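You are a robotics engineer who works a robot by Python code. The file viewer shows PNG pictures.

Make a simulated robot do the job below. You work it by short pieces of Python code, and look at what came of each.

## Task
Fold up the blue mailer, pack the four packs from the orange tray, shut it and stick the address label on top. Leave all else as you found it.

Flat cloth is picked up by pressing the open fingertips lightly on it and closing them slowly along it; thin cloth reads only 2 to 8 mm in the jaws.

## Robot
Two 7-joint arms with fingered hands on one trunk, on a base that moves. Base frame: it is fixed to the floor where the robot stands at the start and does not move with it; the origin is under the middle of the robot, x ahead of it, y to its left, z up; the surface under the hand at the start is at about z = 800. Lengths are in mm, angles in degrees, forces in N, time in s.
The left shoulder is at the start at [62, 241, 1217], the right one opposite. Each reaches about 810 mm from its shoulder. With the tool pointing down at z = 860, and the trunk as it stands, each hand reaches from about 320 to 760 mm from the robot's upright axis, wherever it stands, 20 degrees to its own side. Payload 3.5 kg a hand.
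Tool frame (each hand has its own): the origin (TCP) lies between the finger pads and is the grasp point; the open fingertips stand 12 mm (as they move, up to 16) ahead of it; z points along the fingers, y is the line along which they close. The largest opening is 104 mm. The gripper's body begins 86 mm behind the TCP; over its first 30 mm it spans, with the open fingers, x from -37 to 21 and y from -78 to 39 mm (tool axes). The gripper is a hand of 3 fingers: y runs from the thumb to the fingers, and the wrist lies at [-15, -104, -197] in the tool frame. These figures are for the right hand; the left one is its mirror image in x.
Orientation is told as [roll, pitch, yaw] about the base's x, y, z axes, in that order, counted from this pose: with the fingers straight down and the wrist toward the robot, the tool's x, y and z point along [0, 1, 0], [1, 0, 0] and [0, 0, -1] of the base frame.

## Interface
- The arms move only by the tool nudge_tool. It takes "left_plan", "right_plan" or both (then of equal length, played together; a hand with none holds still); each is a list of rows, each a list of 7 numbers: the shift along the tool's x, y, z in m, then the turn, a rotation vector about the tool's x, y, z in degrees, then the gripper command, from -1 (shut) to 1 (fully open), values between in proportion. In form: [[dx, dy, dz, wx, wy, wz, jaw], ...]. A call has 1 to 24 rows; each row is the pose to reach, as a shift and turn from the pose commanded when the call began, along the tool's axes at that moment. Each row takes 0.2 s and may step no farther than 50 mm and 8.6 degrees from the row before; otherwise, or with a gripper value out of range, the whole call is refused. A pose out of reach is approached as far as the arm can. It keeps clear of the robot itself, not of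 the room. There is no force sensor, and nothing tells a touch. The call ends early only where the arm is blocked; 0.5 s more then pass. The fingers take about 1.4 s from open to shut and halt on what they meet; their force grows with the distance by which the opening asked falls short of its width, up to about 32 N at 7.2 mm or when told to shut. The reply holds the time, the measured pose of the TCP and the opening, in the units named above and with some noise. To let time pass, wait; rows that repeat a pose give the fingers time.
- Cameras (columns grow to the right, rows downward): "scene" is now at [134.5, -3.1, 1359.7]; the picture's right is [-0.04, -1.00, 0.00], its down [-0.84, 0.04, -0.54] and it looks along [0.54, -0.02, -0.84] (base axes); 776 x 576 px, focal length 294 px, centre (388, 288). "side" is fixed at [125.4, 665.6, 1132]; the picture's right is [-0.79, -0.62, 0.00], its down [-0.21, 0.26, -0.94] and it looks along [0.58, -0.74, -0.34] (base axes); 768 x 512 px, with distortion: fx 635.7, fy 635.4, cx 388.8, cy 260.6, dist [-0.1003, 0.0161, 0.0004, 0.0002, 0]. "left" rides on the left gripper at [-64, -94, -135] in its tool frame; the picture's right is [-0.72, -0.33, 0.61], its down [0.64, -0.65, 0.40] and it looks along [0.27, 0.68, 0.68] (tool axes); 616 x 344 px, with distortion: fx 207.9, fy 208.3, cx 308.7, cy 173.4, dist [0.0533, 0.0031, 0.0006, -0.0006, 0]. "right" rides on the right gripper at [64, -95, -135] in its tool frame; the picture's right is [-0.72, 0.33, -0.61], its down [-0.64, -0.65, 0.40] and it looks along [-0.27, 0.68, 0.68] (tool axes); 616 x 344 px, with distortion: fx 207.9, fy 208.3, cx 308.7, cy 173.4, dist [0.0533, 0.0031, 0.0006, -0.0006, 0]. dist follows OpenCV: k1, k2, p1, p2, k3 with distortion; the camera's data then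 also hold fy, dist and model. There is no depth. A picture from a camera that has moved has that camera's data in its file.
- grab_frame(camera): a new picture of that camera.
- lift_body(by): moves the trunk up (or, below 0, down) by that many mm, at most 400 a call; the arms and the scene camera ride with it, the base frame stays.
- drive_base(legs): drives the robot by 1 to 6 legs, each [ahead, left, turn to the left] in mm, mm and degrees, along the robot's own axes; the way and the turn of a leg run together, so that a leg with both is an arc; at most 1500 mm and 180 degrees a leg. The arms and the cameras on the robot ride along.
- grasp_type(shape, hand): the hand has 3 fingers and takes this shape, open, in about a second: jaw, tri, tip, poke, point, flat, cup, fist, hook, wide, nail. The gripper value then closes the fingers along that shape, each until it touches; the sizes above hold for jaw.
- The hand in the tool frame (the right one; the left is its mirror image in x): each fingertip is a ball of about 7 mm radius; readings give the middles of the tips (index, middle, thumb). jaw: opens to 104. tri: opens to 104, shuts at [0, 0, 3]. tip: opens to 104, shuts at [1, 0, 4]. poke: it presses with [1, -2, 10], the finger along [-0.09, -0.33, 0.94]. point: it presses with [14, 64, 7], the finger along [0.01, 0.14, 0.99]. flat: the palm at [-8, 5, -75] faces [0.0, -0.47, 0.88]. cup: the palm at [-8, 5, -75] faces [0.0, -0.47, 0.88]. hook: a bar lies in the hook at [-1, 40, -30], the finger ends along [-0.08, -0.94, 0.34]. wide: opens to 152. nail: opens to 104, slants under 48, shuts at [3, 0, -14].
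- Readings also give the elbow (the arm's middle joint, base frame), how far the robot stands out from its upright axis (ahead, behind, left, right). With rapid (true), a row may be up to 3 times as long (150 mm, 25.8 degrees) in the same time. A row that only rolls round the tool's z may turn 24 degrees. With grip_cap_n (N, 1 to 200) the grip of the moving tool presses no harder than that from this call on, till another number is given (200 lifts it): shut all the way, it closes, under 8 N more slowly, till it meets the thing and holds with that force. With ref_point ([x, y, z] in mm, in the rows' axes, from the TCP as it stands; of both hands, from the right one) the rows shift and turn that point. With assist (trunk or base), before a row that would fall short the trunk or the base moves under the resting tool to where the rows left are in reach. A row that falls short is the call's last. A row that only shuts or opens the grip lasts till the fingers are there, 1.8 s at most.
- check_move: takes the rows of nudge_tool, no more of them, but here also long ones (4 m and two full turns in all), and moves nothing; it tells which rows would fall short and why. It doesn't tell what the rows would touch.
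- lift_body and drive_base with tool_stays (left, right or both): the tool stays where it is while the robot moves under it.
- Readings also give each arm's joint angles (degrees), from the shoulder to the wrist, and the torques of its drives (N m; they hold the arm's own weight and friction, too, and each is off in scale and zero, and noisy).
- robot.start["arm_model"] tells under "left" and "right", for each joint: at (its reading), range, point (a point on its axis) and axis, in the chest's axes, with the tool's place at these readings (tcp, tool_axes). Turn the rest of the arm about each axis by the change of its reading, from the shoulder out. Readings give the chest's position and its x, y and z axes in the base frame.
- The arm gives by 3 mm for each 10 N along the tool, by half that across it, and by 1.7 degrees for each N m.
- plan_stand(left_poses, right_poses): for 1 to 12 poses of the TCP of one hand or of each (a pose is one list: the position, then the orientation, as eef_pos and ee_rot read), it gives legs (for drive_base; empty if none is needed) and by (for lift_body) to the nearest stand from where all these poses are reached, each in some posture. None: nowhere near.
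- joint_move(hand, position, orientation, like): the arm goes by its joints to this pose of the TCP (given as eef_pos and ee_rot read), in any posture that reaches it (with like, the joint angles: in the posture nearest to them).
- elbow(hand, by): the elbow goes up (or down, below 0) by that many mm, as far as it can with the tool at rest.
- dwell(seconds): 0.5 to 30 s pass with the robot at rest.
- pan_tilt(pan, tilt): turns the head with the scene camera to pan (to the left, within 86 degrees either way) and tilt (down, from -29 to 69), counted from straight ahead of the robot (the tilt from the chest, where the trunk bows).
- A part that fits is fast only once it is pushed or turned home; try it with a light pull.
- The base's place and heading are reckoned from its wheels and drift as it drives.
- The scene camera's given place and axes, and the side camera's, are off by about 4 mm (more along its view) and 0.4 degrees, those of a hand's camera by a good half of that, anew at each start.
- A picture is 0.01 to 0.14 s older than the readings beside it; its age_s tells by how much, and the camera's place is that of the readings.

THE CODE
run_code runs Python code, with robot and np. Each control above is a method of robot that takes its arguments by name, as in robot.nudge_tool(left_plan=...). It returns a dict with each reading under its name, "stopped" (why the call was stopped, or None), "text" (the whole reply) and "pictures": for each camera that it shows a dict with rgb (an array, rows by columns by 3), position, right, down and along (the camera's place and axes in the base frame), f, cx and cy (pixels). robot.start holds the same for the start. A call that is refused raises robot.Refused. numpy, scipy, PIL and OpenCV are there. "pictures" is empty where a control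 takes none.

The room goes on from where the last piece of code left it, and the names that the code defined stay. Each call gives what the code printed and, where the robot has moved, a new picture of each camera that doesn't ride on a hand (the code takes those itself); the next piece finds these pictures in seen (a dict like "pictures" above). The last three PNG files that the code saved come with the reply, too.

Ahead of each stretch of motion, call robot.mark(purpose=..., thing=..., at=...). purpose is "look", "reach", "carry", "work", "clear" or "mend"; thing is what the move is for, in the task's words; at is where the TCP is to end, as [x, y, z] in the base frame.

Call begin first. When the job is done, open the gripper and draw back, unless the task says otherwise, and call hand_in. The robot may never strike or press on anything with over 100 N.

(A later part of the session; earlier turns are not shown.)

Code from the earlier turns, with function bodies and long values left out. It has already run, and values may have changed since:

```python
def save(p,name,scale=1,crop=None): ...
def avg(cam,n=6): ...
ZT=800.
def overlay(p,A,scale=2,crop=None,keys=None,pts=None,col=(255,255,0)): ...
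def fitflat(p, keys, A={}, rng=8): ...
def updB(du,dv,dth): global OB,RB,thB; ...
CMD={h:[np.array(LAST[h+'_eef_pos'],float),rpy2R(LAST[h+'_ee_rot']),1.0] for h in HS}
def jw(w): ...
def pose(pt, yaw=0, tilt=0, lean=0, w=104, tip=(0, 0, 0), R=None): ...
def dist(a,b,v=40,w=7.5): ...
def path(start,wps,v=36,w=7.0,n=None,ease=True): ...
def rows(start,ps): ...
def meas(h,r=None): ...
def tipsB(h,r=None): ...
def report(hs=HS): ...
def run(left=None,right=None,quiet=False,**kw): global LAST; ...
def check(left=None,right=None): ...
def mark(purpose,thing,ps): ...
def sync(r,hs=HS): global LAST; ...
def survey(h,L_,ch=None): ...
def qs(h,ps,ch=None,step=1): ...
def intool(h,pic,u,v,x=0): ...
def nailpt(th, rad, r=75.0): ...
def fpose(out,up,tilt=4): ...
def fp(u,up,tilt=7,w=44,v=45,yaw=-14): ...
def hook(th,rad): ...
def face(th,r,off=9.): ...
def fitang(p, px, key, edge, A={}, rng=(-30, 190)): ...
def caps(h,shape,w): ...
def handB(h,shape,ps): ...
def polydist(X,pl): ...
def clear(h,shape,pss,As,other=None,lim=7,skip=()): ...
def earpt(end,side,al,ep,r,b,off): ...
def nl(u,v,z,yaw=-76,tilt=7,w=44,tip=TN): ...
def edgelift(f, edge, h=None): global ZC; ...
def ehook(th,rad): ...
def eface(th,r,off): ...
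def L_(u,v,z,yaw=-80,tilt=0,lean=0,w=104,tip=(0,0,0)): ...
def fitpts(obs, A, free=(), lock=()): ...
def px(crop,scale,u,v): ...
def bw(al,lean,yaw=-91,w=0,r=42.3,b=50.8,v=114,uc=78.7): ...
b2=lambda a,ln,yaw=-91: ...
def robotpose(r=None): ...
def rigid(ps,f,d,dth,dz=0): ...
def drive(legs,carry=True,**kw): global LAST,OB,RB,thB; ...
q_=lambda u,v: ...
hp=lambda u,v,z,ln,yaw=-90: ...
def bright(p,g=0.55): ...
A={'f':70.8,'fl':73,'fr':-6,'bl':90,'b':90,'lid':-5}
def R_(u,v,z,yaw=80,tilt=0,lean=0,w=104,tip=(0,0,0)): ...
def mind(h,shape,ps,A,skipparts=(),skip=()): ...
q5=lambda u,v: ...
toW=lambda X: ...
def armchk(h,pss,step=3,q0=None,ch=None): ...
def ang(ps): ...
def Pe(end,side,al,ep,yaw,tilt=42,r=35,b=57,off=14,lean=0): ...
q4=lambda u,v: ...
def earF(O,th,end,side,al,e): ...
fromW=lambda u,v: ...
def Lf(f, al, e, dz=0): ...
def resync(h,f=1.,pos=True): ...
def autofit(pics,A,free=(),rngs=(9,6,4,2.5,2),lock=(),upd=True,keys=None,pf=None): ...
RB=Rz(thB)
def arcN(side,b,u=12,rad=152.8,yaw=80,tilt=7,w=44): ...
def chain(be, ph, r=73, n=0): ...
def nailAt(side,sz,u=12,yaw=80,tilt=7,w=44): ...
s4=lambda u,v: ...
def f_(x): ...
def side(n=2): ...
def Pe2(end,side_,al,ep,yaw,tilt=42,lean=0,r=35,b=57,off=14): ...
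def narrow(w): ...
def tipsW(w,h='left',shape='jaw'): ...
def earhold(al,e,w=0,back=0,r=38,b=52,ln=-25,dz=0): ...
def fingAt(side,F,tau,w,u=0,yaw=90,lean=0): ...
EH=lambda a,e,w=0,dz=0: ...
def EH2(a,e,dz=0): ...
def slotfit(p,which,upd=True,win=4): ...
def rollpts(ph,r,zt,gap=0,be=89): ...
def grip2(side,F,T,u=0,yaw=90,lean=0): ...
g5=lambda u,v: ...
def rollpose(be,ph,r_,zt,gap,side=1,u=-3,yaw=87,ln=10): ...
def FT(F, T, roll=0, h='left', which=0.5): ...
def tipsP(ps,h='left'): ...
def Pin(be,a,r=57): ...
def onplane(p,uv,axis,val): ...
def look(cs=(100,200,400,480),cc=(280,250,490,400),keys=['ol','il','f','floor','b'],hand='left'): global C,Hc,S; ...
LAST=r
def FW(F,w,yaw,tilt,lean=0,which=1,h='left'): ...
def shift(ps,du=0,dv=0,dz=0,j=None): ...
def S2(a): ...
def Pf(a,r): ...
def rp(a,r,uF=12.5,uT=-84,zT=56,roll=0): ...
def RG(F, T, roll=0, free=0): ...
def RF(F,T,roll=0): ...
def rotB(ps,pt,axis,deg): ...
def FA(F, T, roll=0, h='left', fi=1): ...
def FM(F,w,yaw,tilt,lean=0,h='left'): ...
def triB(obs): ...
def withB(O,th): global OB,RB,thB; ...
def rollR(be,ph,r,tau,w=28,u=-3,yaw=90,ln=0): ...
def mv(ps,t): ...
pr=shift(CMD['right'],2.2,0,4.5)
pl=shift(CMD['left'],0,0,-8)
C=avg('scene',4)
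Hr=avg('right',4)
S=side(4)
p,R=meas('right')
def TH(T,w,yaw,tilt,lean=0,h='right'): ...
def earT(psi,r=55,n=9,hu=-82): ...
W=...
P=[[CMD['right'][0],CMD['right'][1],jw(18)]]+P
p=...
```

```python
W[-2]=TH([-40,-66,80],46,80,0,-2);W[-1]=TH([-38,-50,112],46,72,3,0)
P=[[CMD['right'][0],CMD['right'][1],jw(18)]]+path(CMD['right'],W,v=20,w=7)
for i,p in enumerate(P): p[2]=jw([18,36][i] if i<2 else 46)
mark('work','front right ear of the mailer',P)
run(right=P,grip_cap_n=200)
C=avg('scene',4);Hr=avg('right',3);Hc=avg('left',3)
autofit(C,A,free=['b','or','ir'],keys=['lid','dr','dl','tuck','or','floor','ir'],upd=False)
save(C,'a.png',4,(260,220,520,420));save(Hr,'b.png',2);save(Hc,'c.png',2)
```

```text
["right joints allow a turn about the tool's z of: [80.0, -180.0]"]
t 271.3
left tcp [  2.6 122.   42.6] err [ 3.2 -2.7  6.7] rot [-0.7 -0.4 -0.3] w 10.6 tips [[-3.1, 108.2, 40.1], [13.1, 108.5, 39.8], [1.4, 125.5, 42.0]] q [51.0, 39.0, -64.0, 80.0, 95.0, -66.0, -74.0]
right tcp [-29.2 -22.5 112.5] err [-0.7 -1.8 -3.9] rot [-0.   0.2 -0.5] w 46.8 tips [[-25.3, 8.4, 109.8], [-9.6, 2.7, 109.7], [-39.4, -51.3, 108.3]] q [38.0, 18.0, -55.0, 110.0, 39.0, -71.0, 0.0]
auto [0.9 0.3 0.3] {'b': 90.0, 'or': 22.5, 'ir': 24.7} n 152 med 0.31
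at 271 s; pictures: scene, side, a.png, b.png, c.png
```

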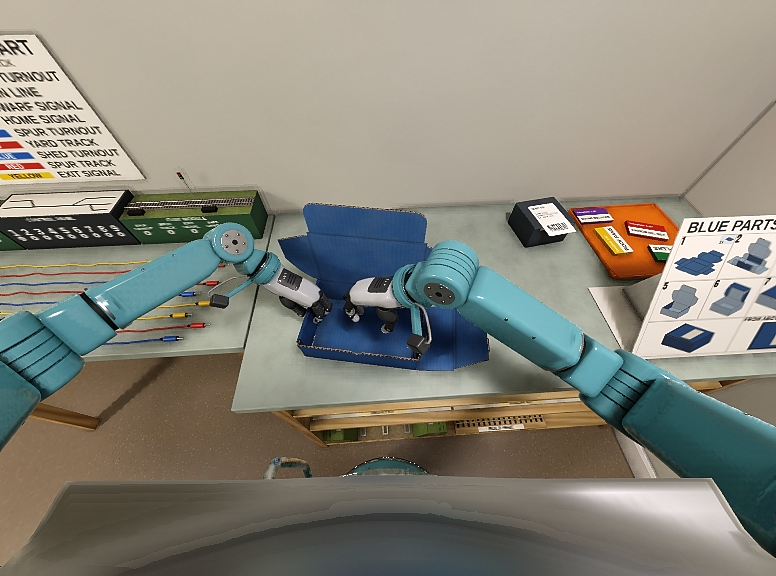

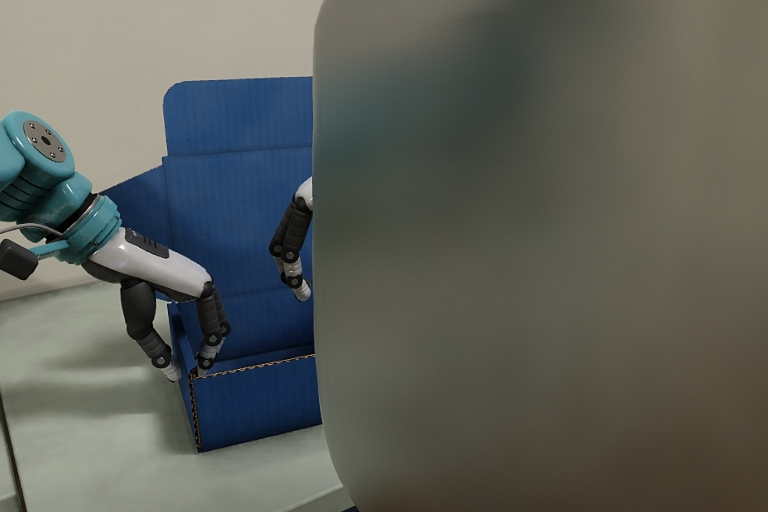

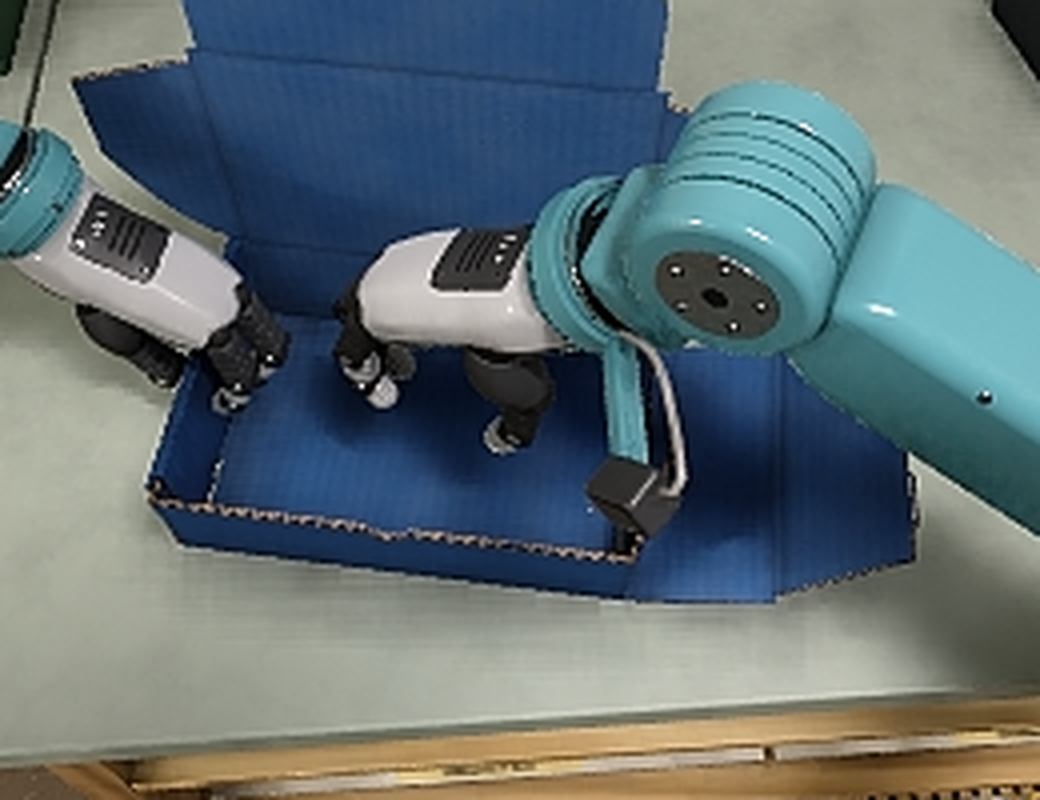

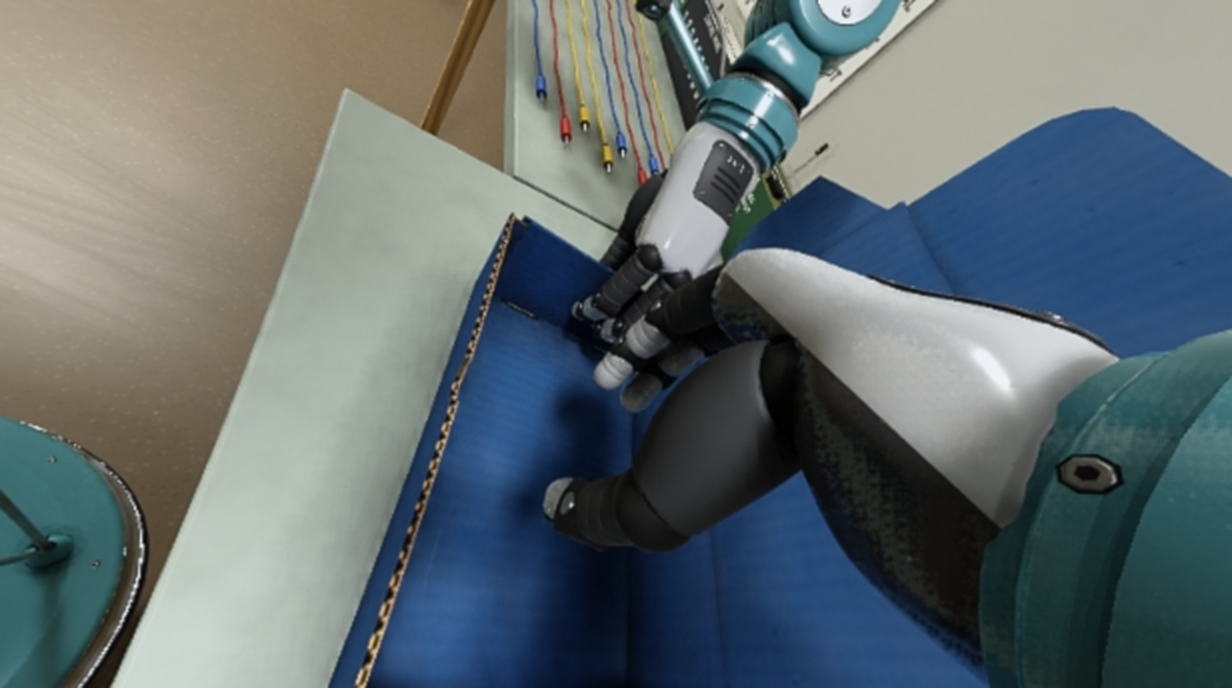

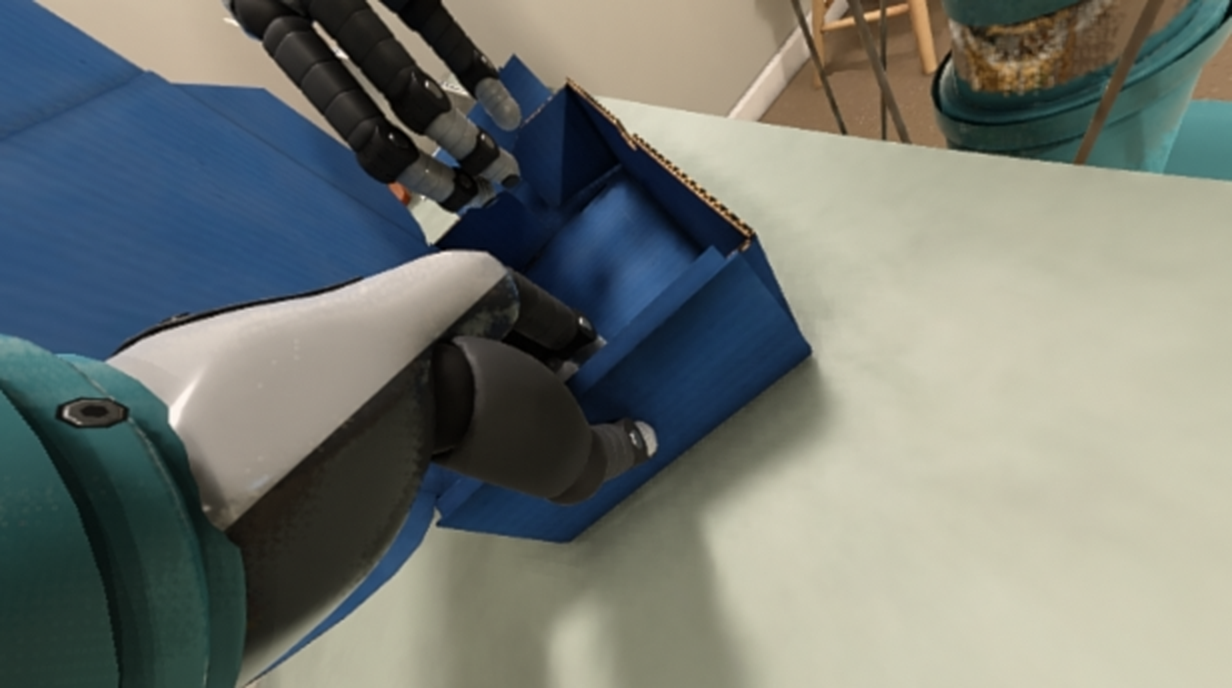

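```python
resync('right');updB(0.9,0.3,0.3)
C=avg('scene',10);Hc=avg('left',8);Hr=avg('right',8);S=side(6)
A.update(f=85,fr=78,br=85,b=90);A['or']=22.5;A['ir']=25
save(overlay(C,A,7,(290,320,440,385),keys=['f','floor']),'a.png');save(overlay(Hc,A,6,(210,20,420,190),keys=['f','fr','br','floor','or']),'b.png');save(overlay(S,A,8,(165,340,315,460),keys=['f','floor','ol']),'c.png')
```

```text
B [544.3 271.    0. ] -27.9
at 271 s; pictures: a.png, b.png, c.png
```

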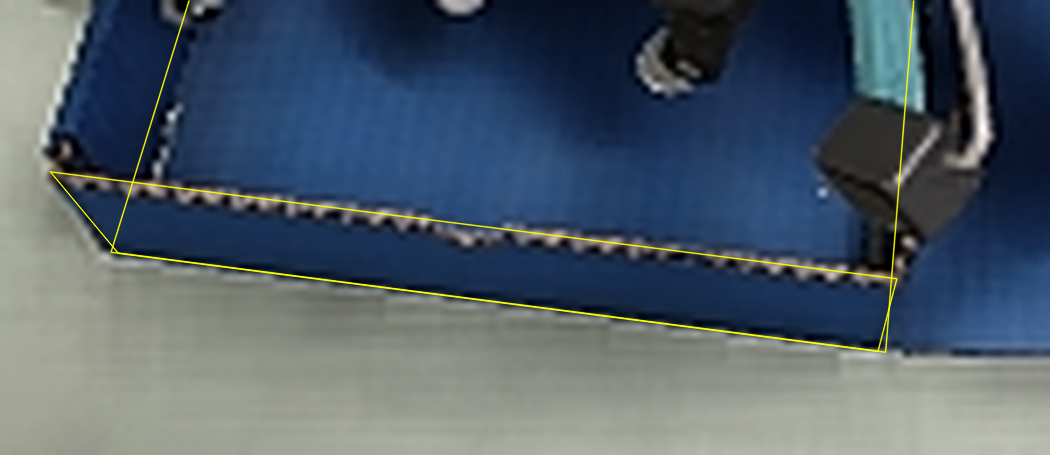

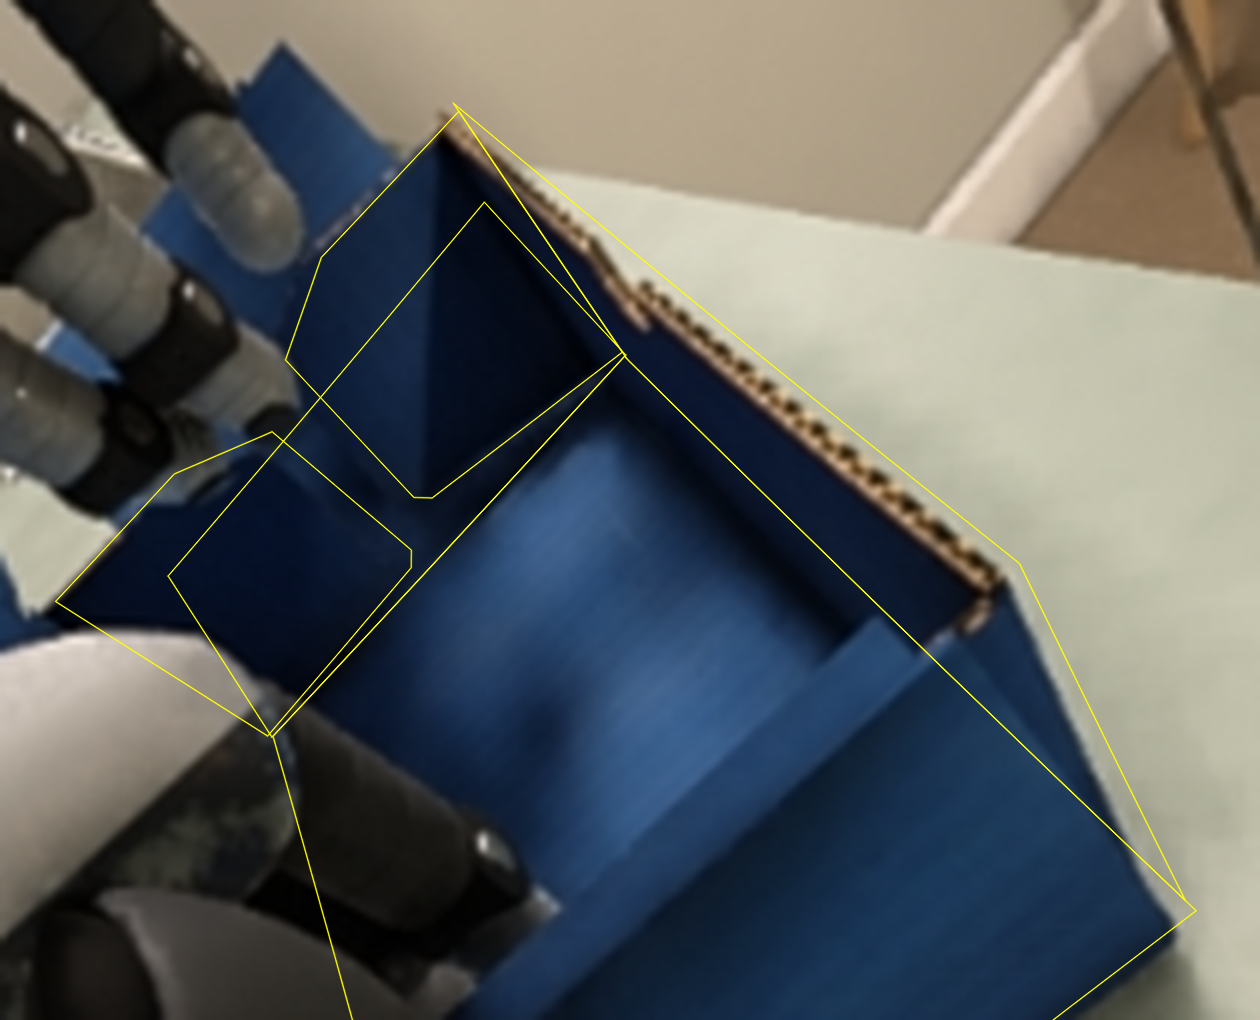

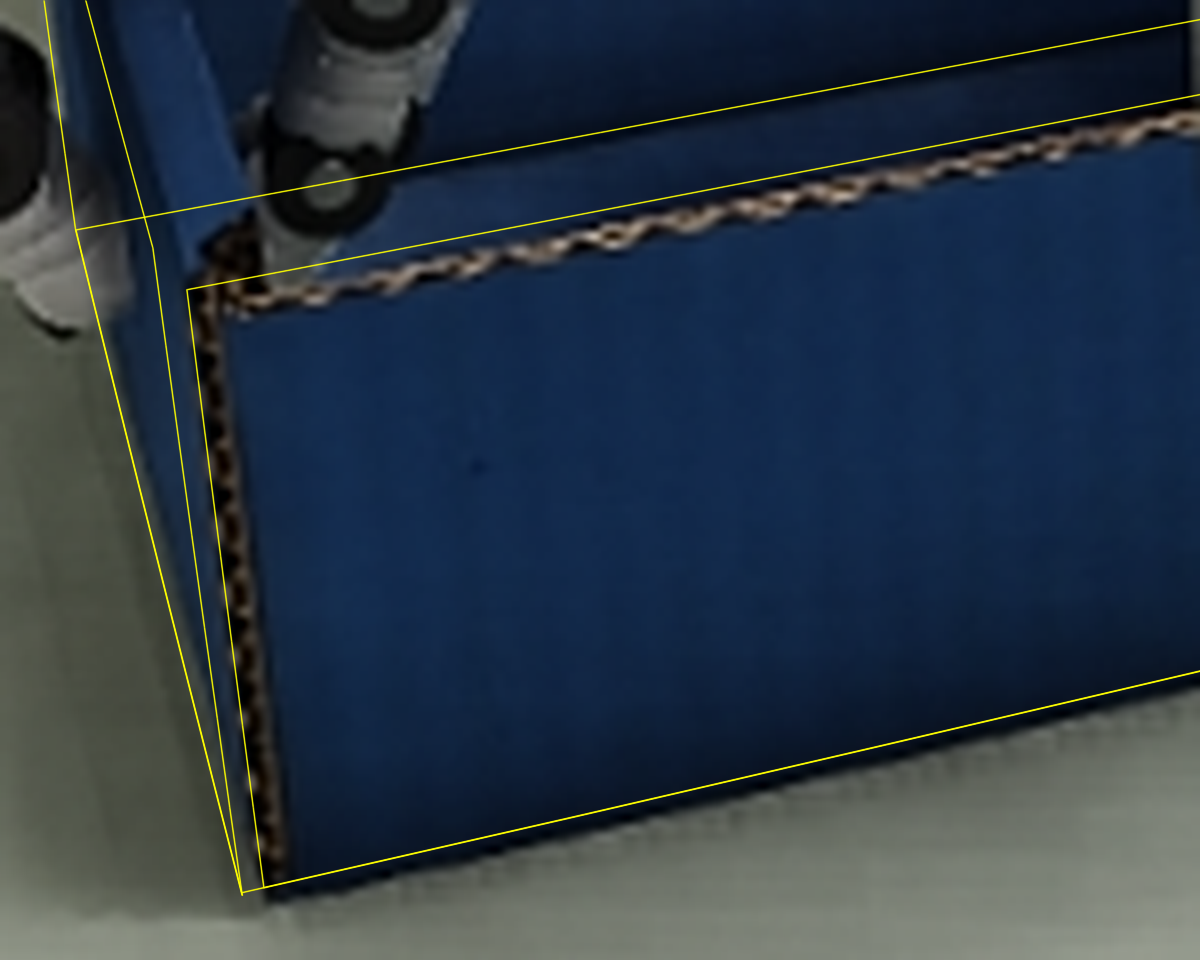

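```python
import inspect
look(cs=(60,150,460,480))
report()
print(LAST['text'])
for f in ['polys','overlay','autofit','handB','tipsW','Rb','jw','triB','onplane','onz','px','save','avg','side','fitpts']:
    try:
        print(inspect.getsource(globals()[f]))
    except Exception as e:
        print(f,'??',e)
```

```text
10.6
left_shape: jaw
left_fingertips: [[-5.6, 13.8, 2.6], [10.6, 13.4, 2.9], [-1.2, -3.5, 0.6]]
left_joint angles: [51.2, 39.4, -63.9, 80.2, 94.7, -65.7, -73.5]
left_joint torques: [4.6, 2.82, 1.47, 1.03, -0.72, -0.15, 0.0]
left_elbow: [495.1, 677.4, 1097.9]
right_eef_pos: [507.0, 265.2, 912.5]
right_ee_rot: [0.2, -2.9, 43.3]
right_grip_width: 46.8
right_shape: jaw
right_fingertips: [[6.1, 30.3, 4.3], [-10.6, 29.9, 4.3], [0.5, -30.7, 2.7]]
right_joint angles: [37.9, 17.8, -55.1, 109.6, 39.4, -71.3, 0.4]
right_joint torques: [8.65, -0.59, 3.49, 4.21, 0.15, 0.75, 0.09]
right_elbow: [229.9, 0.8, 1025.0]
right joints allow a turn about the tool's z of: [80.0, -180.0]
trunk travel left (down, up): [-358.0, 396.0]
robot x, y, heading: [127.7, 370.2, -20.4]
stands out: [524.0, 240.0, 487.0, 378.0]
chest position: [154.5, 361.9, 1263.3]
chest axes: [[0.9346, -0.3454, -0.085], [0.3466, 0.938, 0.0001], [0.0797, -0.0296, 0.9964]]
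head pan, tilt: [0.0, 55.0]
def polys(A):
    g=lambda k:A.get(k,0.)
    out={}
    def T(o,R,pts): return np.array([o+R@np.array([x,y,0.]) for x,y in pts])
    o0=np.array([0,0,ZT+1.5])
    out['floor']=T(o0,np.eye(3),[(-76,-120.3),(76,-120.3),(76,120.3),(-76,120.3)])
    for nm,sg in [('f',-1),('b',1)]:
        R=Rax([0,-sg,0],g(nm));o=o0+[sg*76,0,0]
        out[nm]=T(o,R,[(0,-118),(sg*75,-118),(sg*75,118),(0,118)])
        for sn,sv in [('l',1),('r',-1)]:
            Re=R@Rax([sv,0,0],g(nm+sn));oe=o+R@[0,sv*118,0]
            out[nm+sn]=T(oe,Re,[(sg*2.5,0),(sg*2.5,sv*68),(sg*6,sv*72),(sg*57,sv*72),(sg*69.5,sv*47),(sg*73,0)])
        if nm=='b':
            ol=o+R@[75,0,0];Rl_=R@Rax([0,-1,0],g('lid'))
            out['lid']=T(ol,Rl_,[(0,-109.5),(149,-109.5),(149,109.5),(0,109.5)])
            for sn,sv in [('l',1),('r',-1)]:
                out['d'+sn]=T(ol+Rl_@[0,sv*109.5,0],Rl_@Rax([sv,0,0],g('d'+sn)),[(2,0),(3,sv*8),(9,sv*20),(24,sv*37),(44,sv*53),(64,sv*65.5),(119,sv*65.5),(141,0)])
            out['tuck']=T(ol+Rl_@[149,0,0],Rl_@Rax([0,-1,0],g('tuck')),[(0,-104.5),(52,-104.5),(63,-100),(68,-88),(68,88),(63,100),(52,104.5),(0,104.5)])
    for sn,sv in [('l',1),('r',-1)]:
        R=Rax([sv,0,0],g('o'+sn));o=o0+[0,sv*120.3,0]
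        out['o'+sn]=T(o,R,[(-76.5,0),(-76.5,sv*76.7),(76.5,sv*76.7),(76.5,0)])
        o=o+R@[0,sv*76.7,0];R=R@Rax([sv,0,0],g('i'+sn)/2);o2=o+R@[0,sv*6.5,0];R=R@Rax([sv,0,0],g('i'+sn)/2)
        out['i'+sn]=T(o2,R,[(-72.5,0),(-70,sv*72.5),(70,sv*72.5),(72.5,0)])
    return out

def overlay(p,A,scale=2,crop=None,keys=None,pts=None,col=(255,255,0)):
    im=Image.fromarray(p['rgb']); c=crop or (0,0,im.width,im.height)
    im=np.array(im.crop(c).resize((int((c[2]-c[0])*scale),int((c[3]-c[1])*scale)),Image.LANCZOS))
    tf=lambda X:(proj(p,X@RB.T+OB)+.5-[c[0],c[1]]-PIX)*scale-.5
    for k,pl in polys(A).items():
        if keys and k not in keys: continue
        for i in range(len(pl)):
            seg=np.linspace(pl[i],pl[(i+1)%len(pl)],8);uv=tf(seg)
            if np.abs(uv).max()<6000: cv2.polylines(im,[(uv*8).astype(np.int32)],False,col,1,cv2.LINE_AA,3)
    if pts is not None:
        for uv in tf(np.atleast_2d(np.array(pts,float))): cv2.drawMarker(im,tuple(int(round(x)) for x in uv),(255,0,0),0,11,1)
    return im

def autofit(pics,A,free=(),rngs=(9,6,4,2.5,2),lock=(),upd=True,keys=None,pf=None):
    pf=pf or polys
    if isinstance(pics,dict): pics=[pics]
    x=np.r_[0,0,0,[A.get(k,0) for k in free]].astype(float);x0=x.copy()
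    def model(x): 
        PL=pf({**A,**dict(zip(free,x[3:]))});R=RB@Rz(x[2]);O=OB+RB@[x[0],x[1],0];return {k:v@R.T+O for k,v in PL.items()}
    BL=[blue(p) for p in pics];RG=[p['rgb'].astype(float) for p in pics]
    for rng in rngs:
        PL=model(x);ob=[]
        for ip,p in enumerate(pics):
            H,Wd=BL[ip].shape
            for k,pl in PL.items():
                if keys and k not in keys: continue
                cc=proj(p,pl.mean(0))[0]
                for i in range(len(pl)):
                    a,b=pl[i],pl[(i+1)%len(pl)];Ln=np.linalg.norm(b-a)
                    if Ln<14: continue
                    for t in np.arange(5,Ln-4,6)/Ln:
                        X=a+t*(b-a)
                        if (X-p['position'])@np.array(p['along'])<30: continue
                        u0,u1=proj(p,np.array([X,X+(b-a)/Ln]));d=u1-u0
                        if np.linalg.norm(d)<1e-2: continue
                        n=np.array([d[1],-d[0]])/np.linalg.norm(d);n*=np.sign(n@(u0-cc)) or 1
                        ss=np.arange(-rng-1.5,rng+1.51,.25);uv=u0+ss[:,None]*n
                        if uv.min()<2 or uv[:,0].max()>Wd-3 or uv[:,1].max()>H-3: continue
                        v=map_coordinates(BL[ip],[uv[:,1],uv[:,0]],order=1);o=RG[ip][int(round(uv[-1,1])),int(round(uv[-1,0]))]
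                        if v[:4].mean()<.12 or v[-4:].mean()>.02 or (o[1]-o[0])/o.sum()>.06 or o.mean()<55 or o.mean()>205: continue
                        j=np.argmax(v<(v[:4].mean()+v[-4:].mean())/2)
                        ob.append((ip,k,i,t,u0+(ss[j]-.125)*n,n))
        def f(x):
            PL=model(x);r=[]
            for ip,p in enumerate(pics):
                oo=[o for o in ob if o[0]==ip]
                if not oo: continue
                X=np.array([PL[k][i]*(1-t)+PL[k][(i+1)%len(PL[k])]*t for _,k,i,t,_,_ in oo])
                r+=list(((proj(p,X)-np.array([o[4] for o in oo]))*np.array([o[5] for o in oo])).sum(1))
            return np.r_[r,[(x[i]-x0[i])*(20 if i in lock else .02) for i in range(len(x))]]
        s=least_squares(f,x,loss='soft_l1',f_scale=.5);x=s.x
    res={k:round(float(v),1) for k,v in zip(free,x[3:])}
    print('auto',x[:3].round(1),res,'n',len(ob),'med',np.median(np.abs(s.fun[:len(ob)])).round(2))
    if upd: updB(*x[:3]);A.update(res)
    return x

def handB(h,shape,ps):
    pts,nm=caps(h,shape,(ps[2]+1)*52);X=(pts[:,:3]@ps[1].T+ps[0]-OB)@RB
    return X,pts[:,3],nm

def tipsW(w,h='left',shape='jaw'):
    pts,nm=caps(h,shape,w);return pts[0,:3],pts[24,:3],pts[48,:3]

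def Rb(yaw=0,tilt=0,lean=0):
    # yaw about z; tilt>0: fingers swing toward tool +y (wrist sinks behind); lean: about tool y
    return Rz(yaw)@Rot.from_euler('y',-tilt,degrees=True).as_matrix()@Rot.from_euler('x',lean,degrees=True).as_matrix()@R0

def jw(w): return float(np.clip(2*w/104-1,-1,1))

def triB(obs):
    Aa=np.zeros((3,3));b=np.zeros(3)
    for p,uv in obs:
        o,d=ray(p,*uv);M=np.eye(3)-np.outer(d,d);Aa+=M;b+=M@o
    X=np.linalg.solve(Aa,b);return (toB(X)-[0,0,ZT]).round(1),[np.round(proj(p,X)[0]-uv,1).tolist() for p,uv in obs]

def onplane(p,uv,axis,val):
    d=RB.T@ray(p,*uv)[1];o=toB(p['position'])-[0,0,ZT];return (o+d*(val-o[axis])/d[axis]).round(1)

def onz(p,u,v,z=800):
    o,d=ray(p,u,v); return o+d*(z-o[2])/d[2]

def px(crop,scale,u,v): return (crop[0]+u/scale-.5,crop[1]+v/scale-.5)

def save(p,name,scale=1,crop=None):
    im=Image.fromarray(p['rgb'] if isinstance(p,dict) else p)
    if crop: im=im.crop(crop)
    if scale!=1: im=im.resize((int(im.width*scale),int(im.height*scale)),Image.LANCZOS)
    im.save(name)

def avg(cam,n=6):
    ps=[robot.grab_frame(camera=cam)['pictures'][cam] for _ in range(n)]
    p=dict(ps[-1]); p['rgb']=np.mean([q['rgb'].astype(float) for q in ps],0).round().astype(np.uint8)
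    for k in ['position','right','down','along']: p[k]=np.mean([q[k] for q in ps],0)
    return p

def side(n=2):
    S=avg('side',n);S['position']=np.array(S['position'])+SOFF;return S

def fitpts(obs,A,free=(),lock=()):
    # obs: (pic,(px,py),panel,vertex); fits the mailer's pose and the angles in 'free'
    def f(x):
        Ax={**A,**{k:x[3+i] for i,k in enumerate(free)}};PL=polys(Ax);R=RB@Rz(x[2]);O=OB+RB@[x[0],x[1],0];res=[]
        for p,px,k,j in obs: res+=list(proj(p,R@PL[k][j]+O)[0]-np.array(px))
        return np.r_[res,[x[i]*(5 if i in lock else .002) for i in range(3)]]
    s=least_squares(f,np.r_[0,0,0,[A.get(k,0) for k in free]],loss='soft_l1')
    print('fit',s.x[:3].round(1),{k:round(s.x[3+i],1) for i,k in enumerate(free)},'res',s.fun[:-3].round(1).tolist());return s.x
at 271 s; pictures: a.png, b.png, c.png
```

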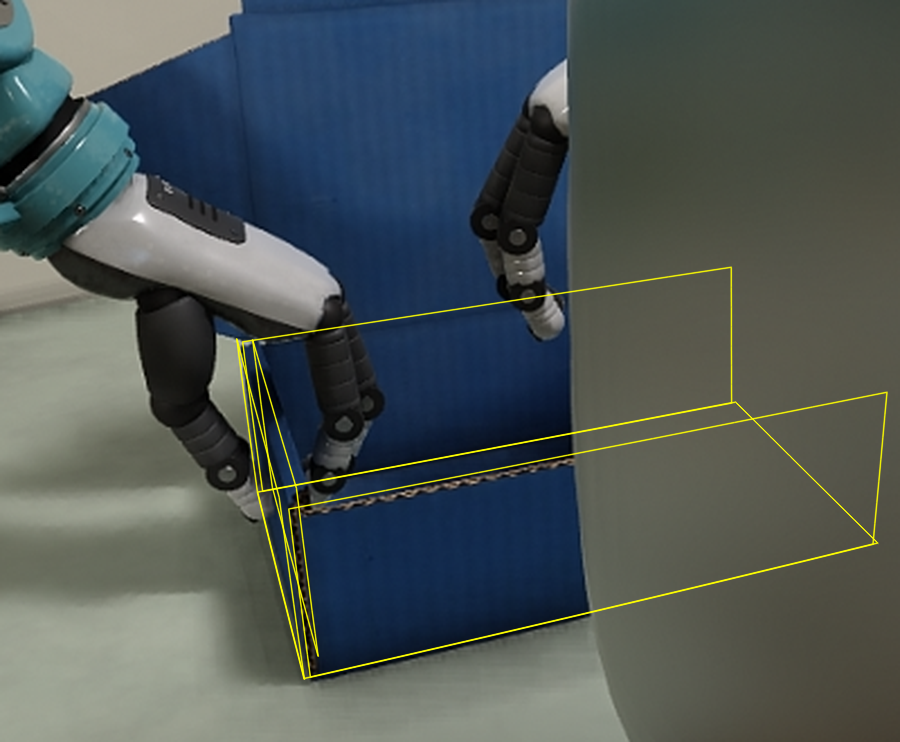

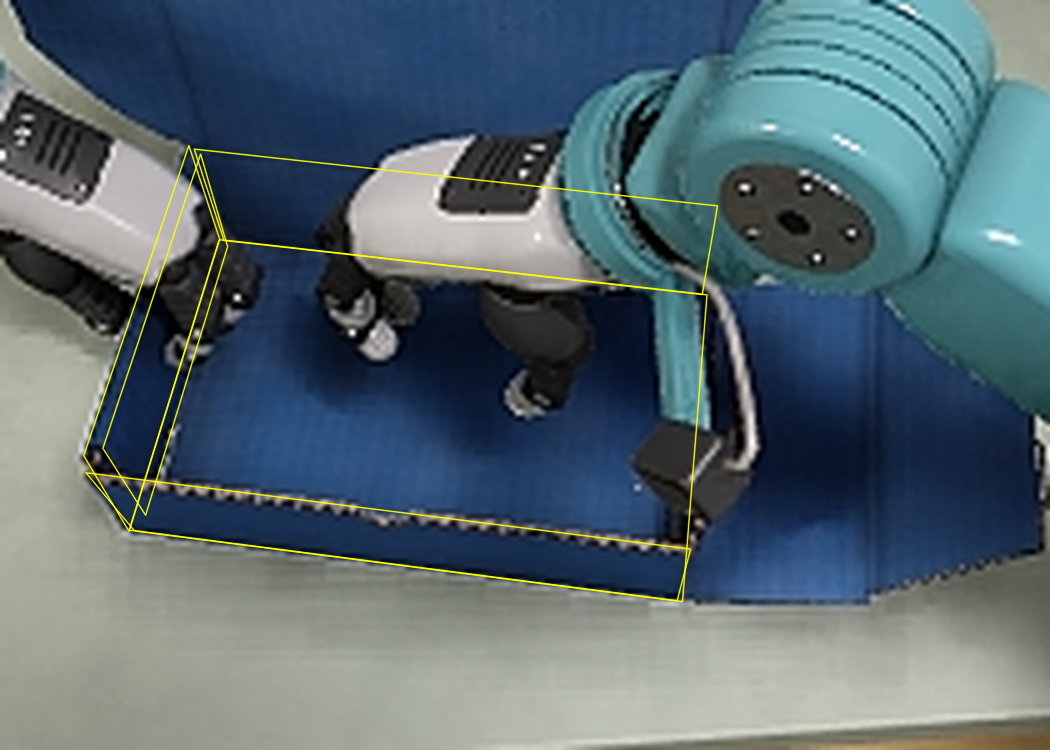

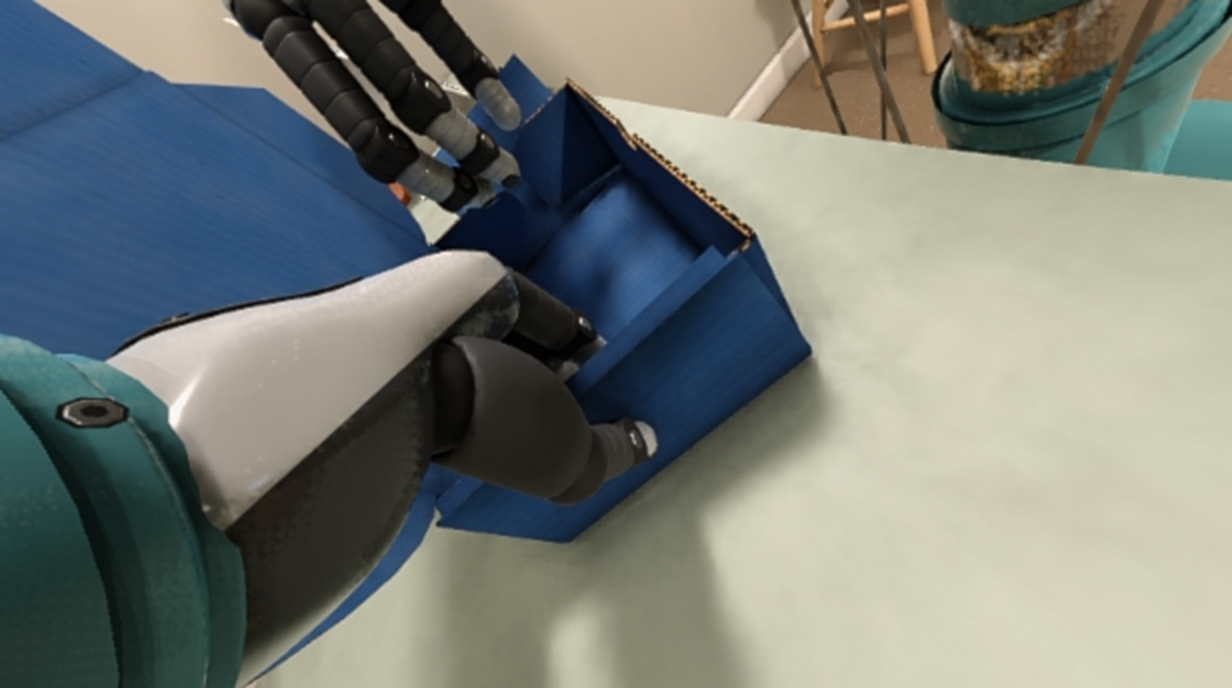

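```python
Rh=avg('right',4)
save(Rh,'a.png',2)
save(S,'b.png',5,(140,280,260,470))
save(C,'c.png',9,(285,300,365,370))
report()
```

```text
left tcp [  2.3 121.7  42.6] err [ 3.1 -2.7  6.7] rot [-0.7 -0.4 -0.3] w 10.6 tips [[-3.4, 107.9, 40.1], [12.8, 108.2, 39.8], [1.2, 125.2, 42.0]] q [51.0, 39.0, -64.0, 80.0, 95.0, -66.0, -74.0]
right tcp [-30.2 -22.6 112.5] err [0. 0. 0.] rot [-0.  0.  0.] w 46.8 tips [[-26.2, 8.2, 109.8], [-10.5, 2.5, 109.7], [-40.5, -51.3, 108.3]] q [38.0, 18.0, -55.0, 110.0, 39.0, -71.0, 0.0]
at 271 s; pictures: a.png, b.png, c.png
```

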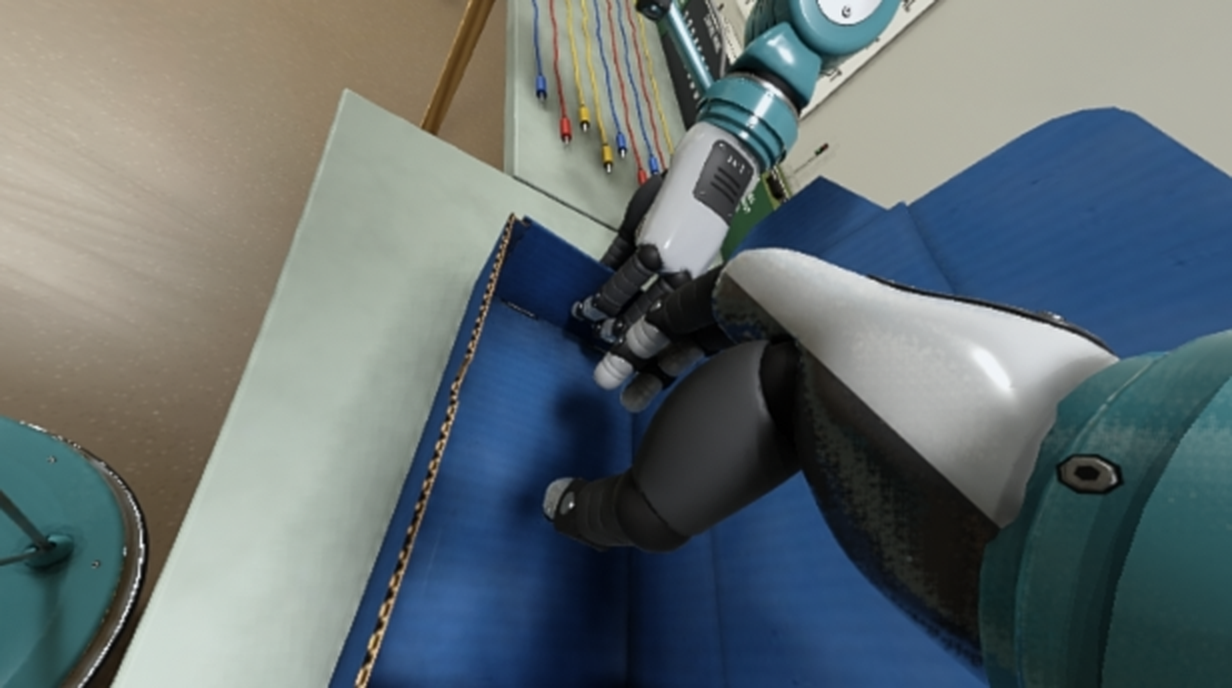

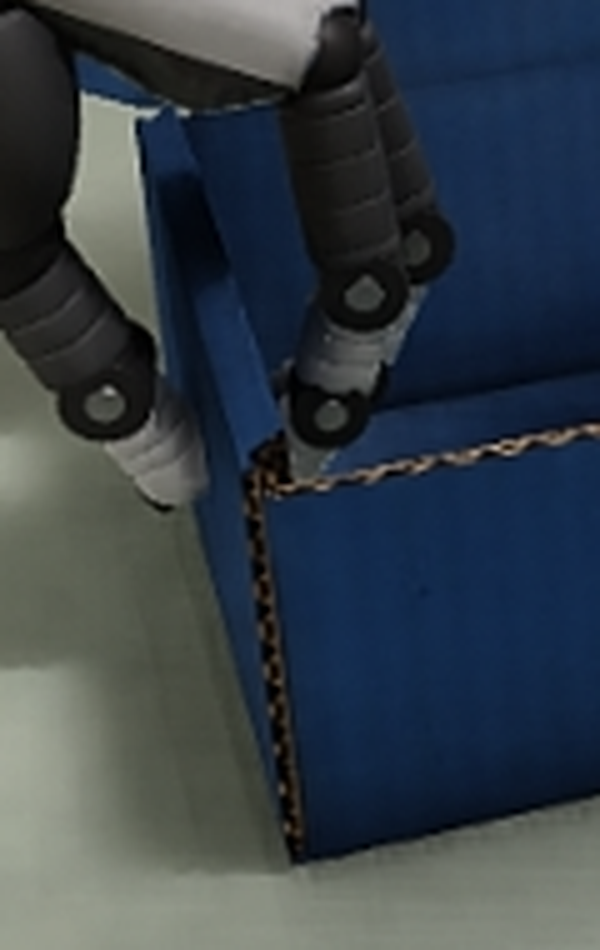

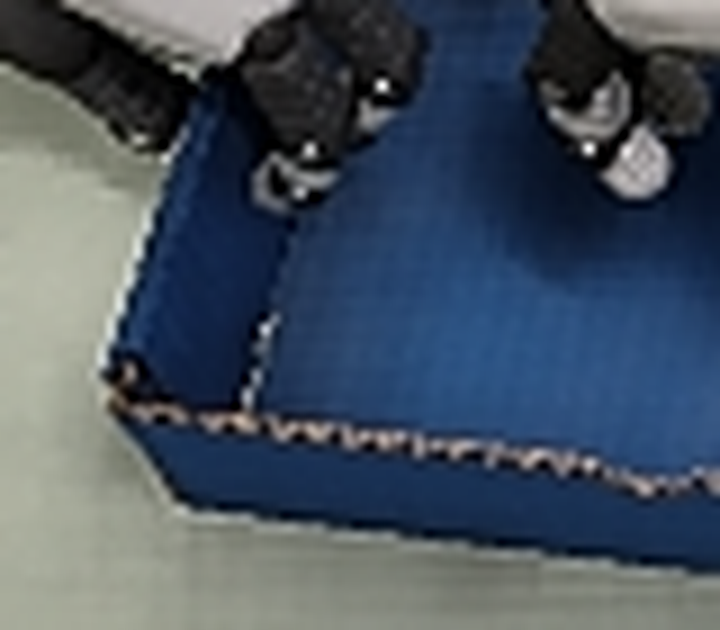

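```python
Rh=avg('right',10)
def gam(p,g=0.6):
    q=dict(p);q['rgb']=(255*(p['rgb']/255.)**g).astype(np.uint8);return q
save(gam(Rh),'a.png',12,(235,95,315,180))
save(overlay(gam(Rh),A,12,(235,95,315,180),keys=['floor','il','ol','f'],pts=[[-56,114.5,ZT+3],[-25,114.5,ZT+3]]),'b.png')
Rh0=Rh
```

```text
at 271 s; pictures: a.png, b.png
```

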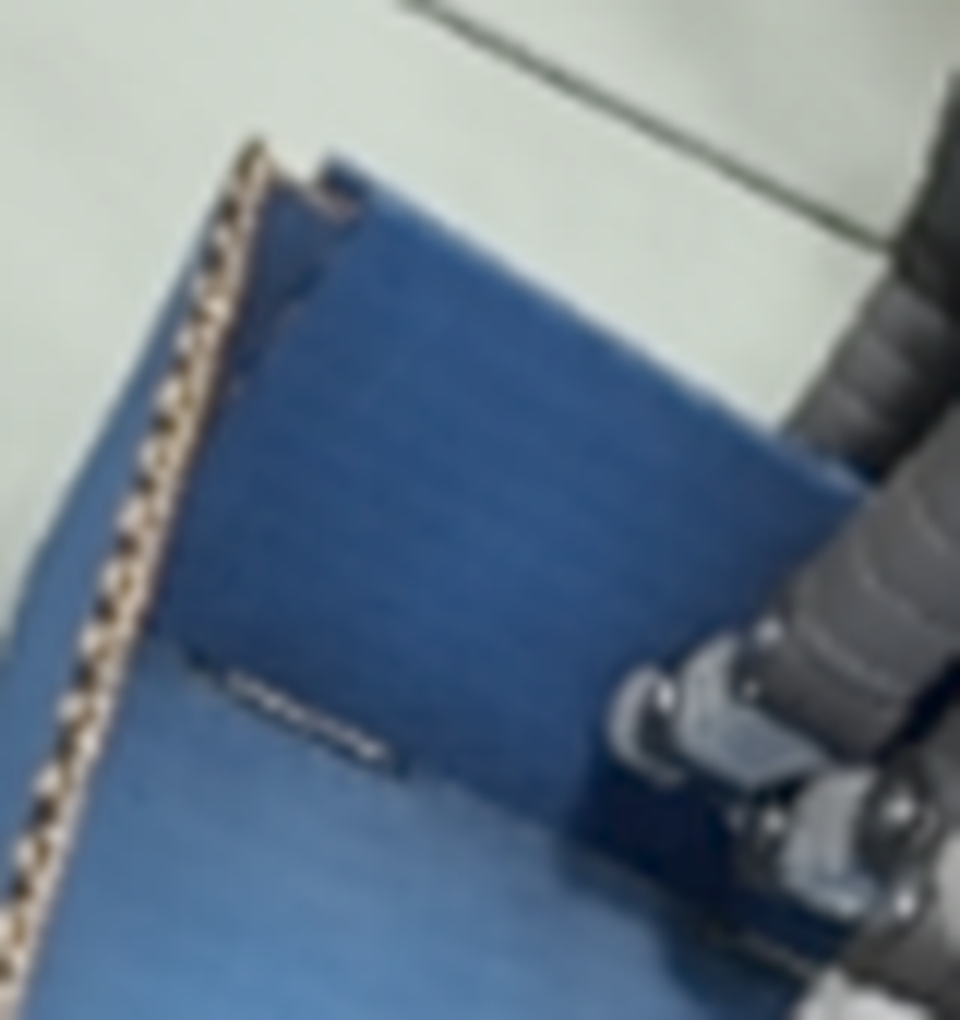

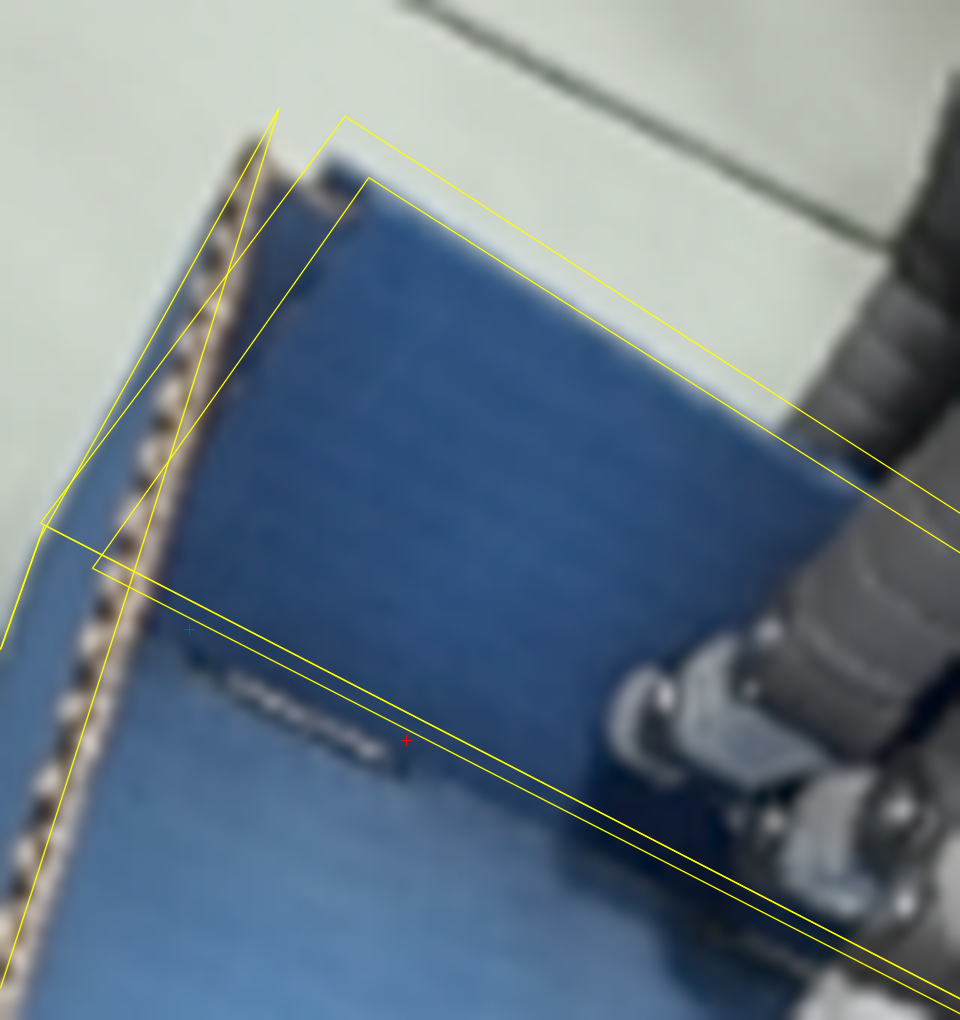

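```python
Lp=[meas('left')[0],meas('left')[1],jw(10)]
for yaw,tilt,lean,u in [(85,0,0,-55),(85,0,0,-50),(80,0,0,-52),(85,0,8,-52),(85,0,-8,-52),(85,10,0,-52),(75,0,0,-52)]:
    ps=FW((u,115,87),0,yaw,tilt,lean,which=.5,h='right')
    print(yaw,tilt,lean,u,tipsP(ps,'right').round(1).tolist())
    clear('right','jaw',[ps],A,other=('left','jaw',Lp),skip=('il','ol','fl'))
    armchk('right',[ps])
```

```text
85 0 0 -55 [[-63.5, 115.7, 87.0], [-46.5, 114.3, 87.0], [-58.8, 100.3, 88.0]]
0 other:middle-palm 10
0 [ 46.  -5. -64.  82.  42. -67. -10.] 0.0 0.0 elbowW [-234.  -22. 1046.] wristW [-114.  228. 1088.] board 330
85 0 0 -50 [[-58.5, 115.7, 87.0], [-41.5, 114.3, 87.0], [-53.8, 100.3, 88.0]]
0 other:middle-palm 5
0 [ 46.  -5. -64.  81.  42. -67. -11.] 0.0 0.0 elbowW [-233.  -20. 1047.] wristW [-109.  227. 1088.] board 331
80 0 0 -52 [[-60.4, 116.5, 87.0], [-43.6, 113.5, 87.0], [-57.1, 100.7, 88.0]]
0 other:middle-palm 5
0 [ 44.  -5. -63.  83.  37. -68.  -5.] 0.0 0.0 elbowW [-240.  -20. 1040.] wristW [-121.  229. 1088.] board 333
85 0 8 -52 [[-60.4, 115.7, 88.2], [-43.6, 114.3, 85.8], [-55.6, 100.3, 88.3]]
0 other:middle-palm -1
0 [ 46.  -7. -59.  75.  50. -69. -15.] 0.0 0.0 elbowW [-233.  -13. 1048.] wristW [ -84.  221. 1084.] board 338
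85 0 -8 -52 [[-60.4, 115.7, 85.8], [-43.6, 114.3, 88.2], [-55.9, 100.3, 87.6]]
0 other:middle-palm 15
0 [ 45.  -4. -67.  86.  33. -67.  -8.] 0.0 0.0 elbowW [-240.  -23. 1040.] wristW [-138.  233. 1088.] board 330
85 10 0 -52 [[-60.5, 115.7, 87.0], [-43.5, 114.3, 87.0], [-55.8, 100.3, 85.4]]
0 other:middle-palm 8
0 [ 41.   0. -62.  87.  43. -57. -15.] 0.0 0.0 elbowW [-252.  -48. 1026.] wristW [-118.  195. 1066.] board 311
75 0 0 -52 [[-60.2, 117.2, 87.0], [-43.8, 112.8, 87.0], [-58.3, 101.2, 88.0]]
0 other:middle-palm 2
0 [ 44.  -5. -64.  85.  33. -68.   2.] 0.0 0.0 elbowW [-243.  -20. 1038.] wristW [-130.  231. 1088.] board 333
at 271 s; pictures: none, as the robot has not moved
```

```python
P1=FW((-55,115,91),0,89,0,-3,which=.5,h='right')
Pm=FW((-56,85,108),0,86,0,-3,which=.5,h='right')
ps=path(CMD['right'],[Pm,P1],v=26)
ps=ps+[ps[-1]]*0
print(len(ps))
clear('right','jaw',ps,A,other=('left','jaw',Lp))
check(right=ps)
mark('reach','top of the left side wall of the mailer',ps)
run(right=ps)
S=side(4);Rh=avg('right',4)
save(S,'a.png',5,(140,280,280,470));save(Rh,'b.png',2)
```

```text
7
3 other:middle-palm 12
4 other:middle-palm 15
6 ol:indextip 5, il:indextip 4, other:middle-palm 15
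right 7 ['every row is in reach']
["right joints allow a turn about the tool's z of: [60.0, -60.0]"]
t 273.3
left tcp [  2.3 121.7  42.6] err [ 3.1 -2.7  6.7] rot [-0.8 -0.3 -0.2] w 10.5 tips [[-3.4, 107.9, 40.1], [12.8, 108.2, 39.9], [1.2, 125.2, 42.0]] q [51.0, 39.0, -64.0, 80.0, 95.0, -66.0, -73.0]
right tcp [-58.2 108.7  96.1] err [-0.4  0.6  1.2] rot [-0.3  0.2  0.3] w 0.0 tips [[-64.0, 111.9, 91.8], [-46.7, 112.3, 93.2], [-57.4, 99.4, 92.8]] q [51.0, -3.0, -70.0, 83.0, 46.0, -65.0, -10.0]
at 273 s; pictures: scene, side, a.png, b.png
```

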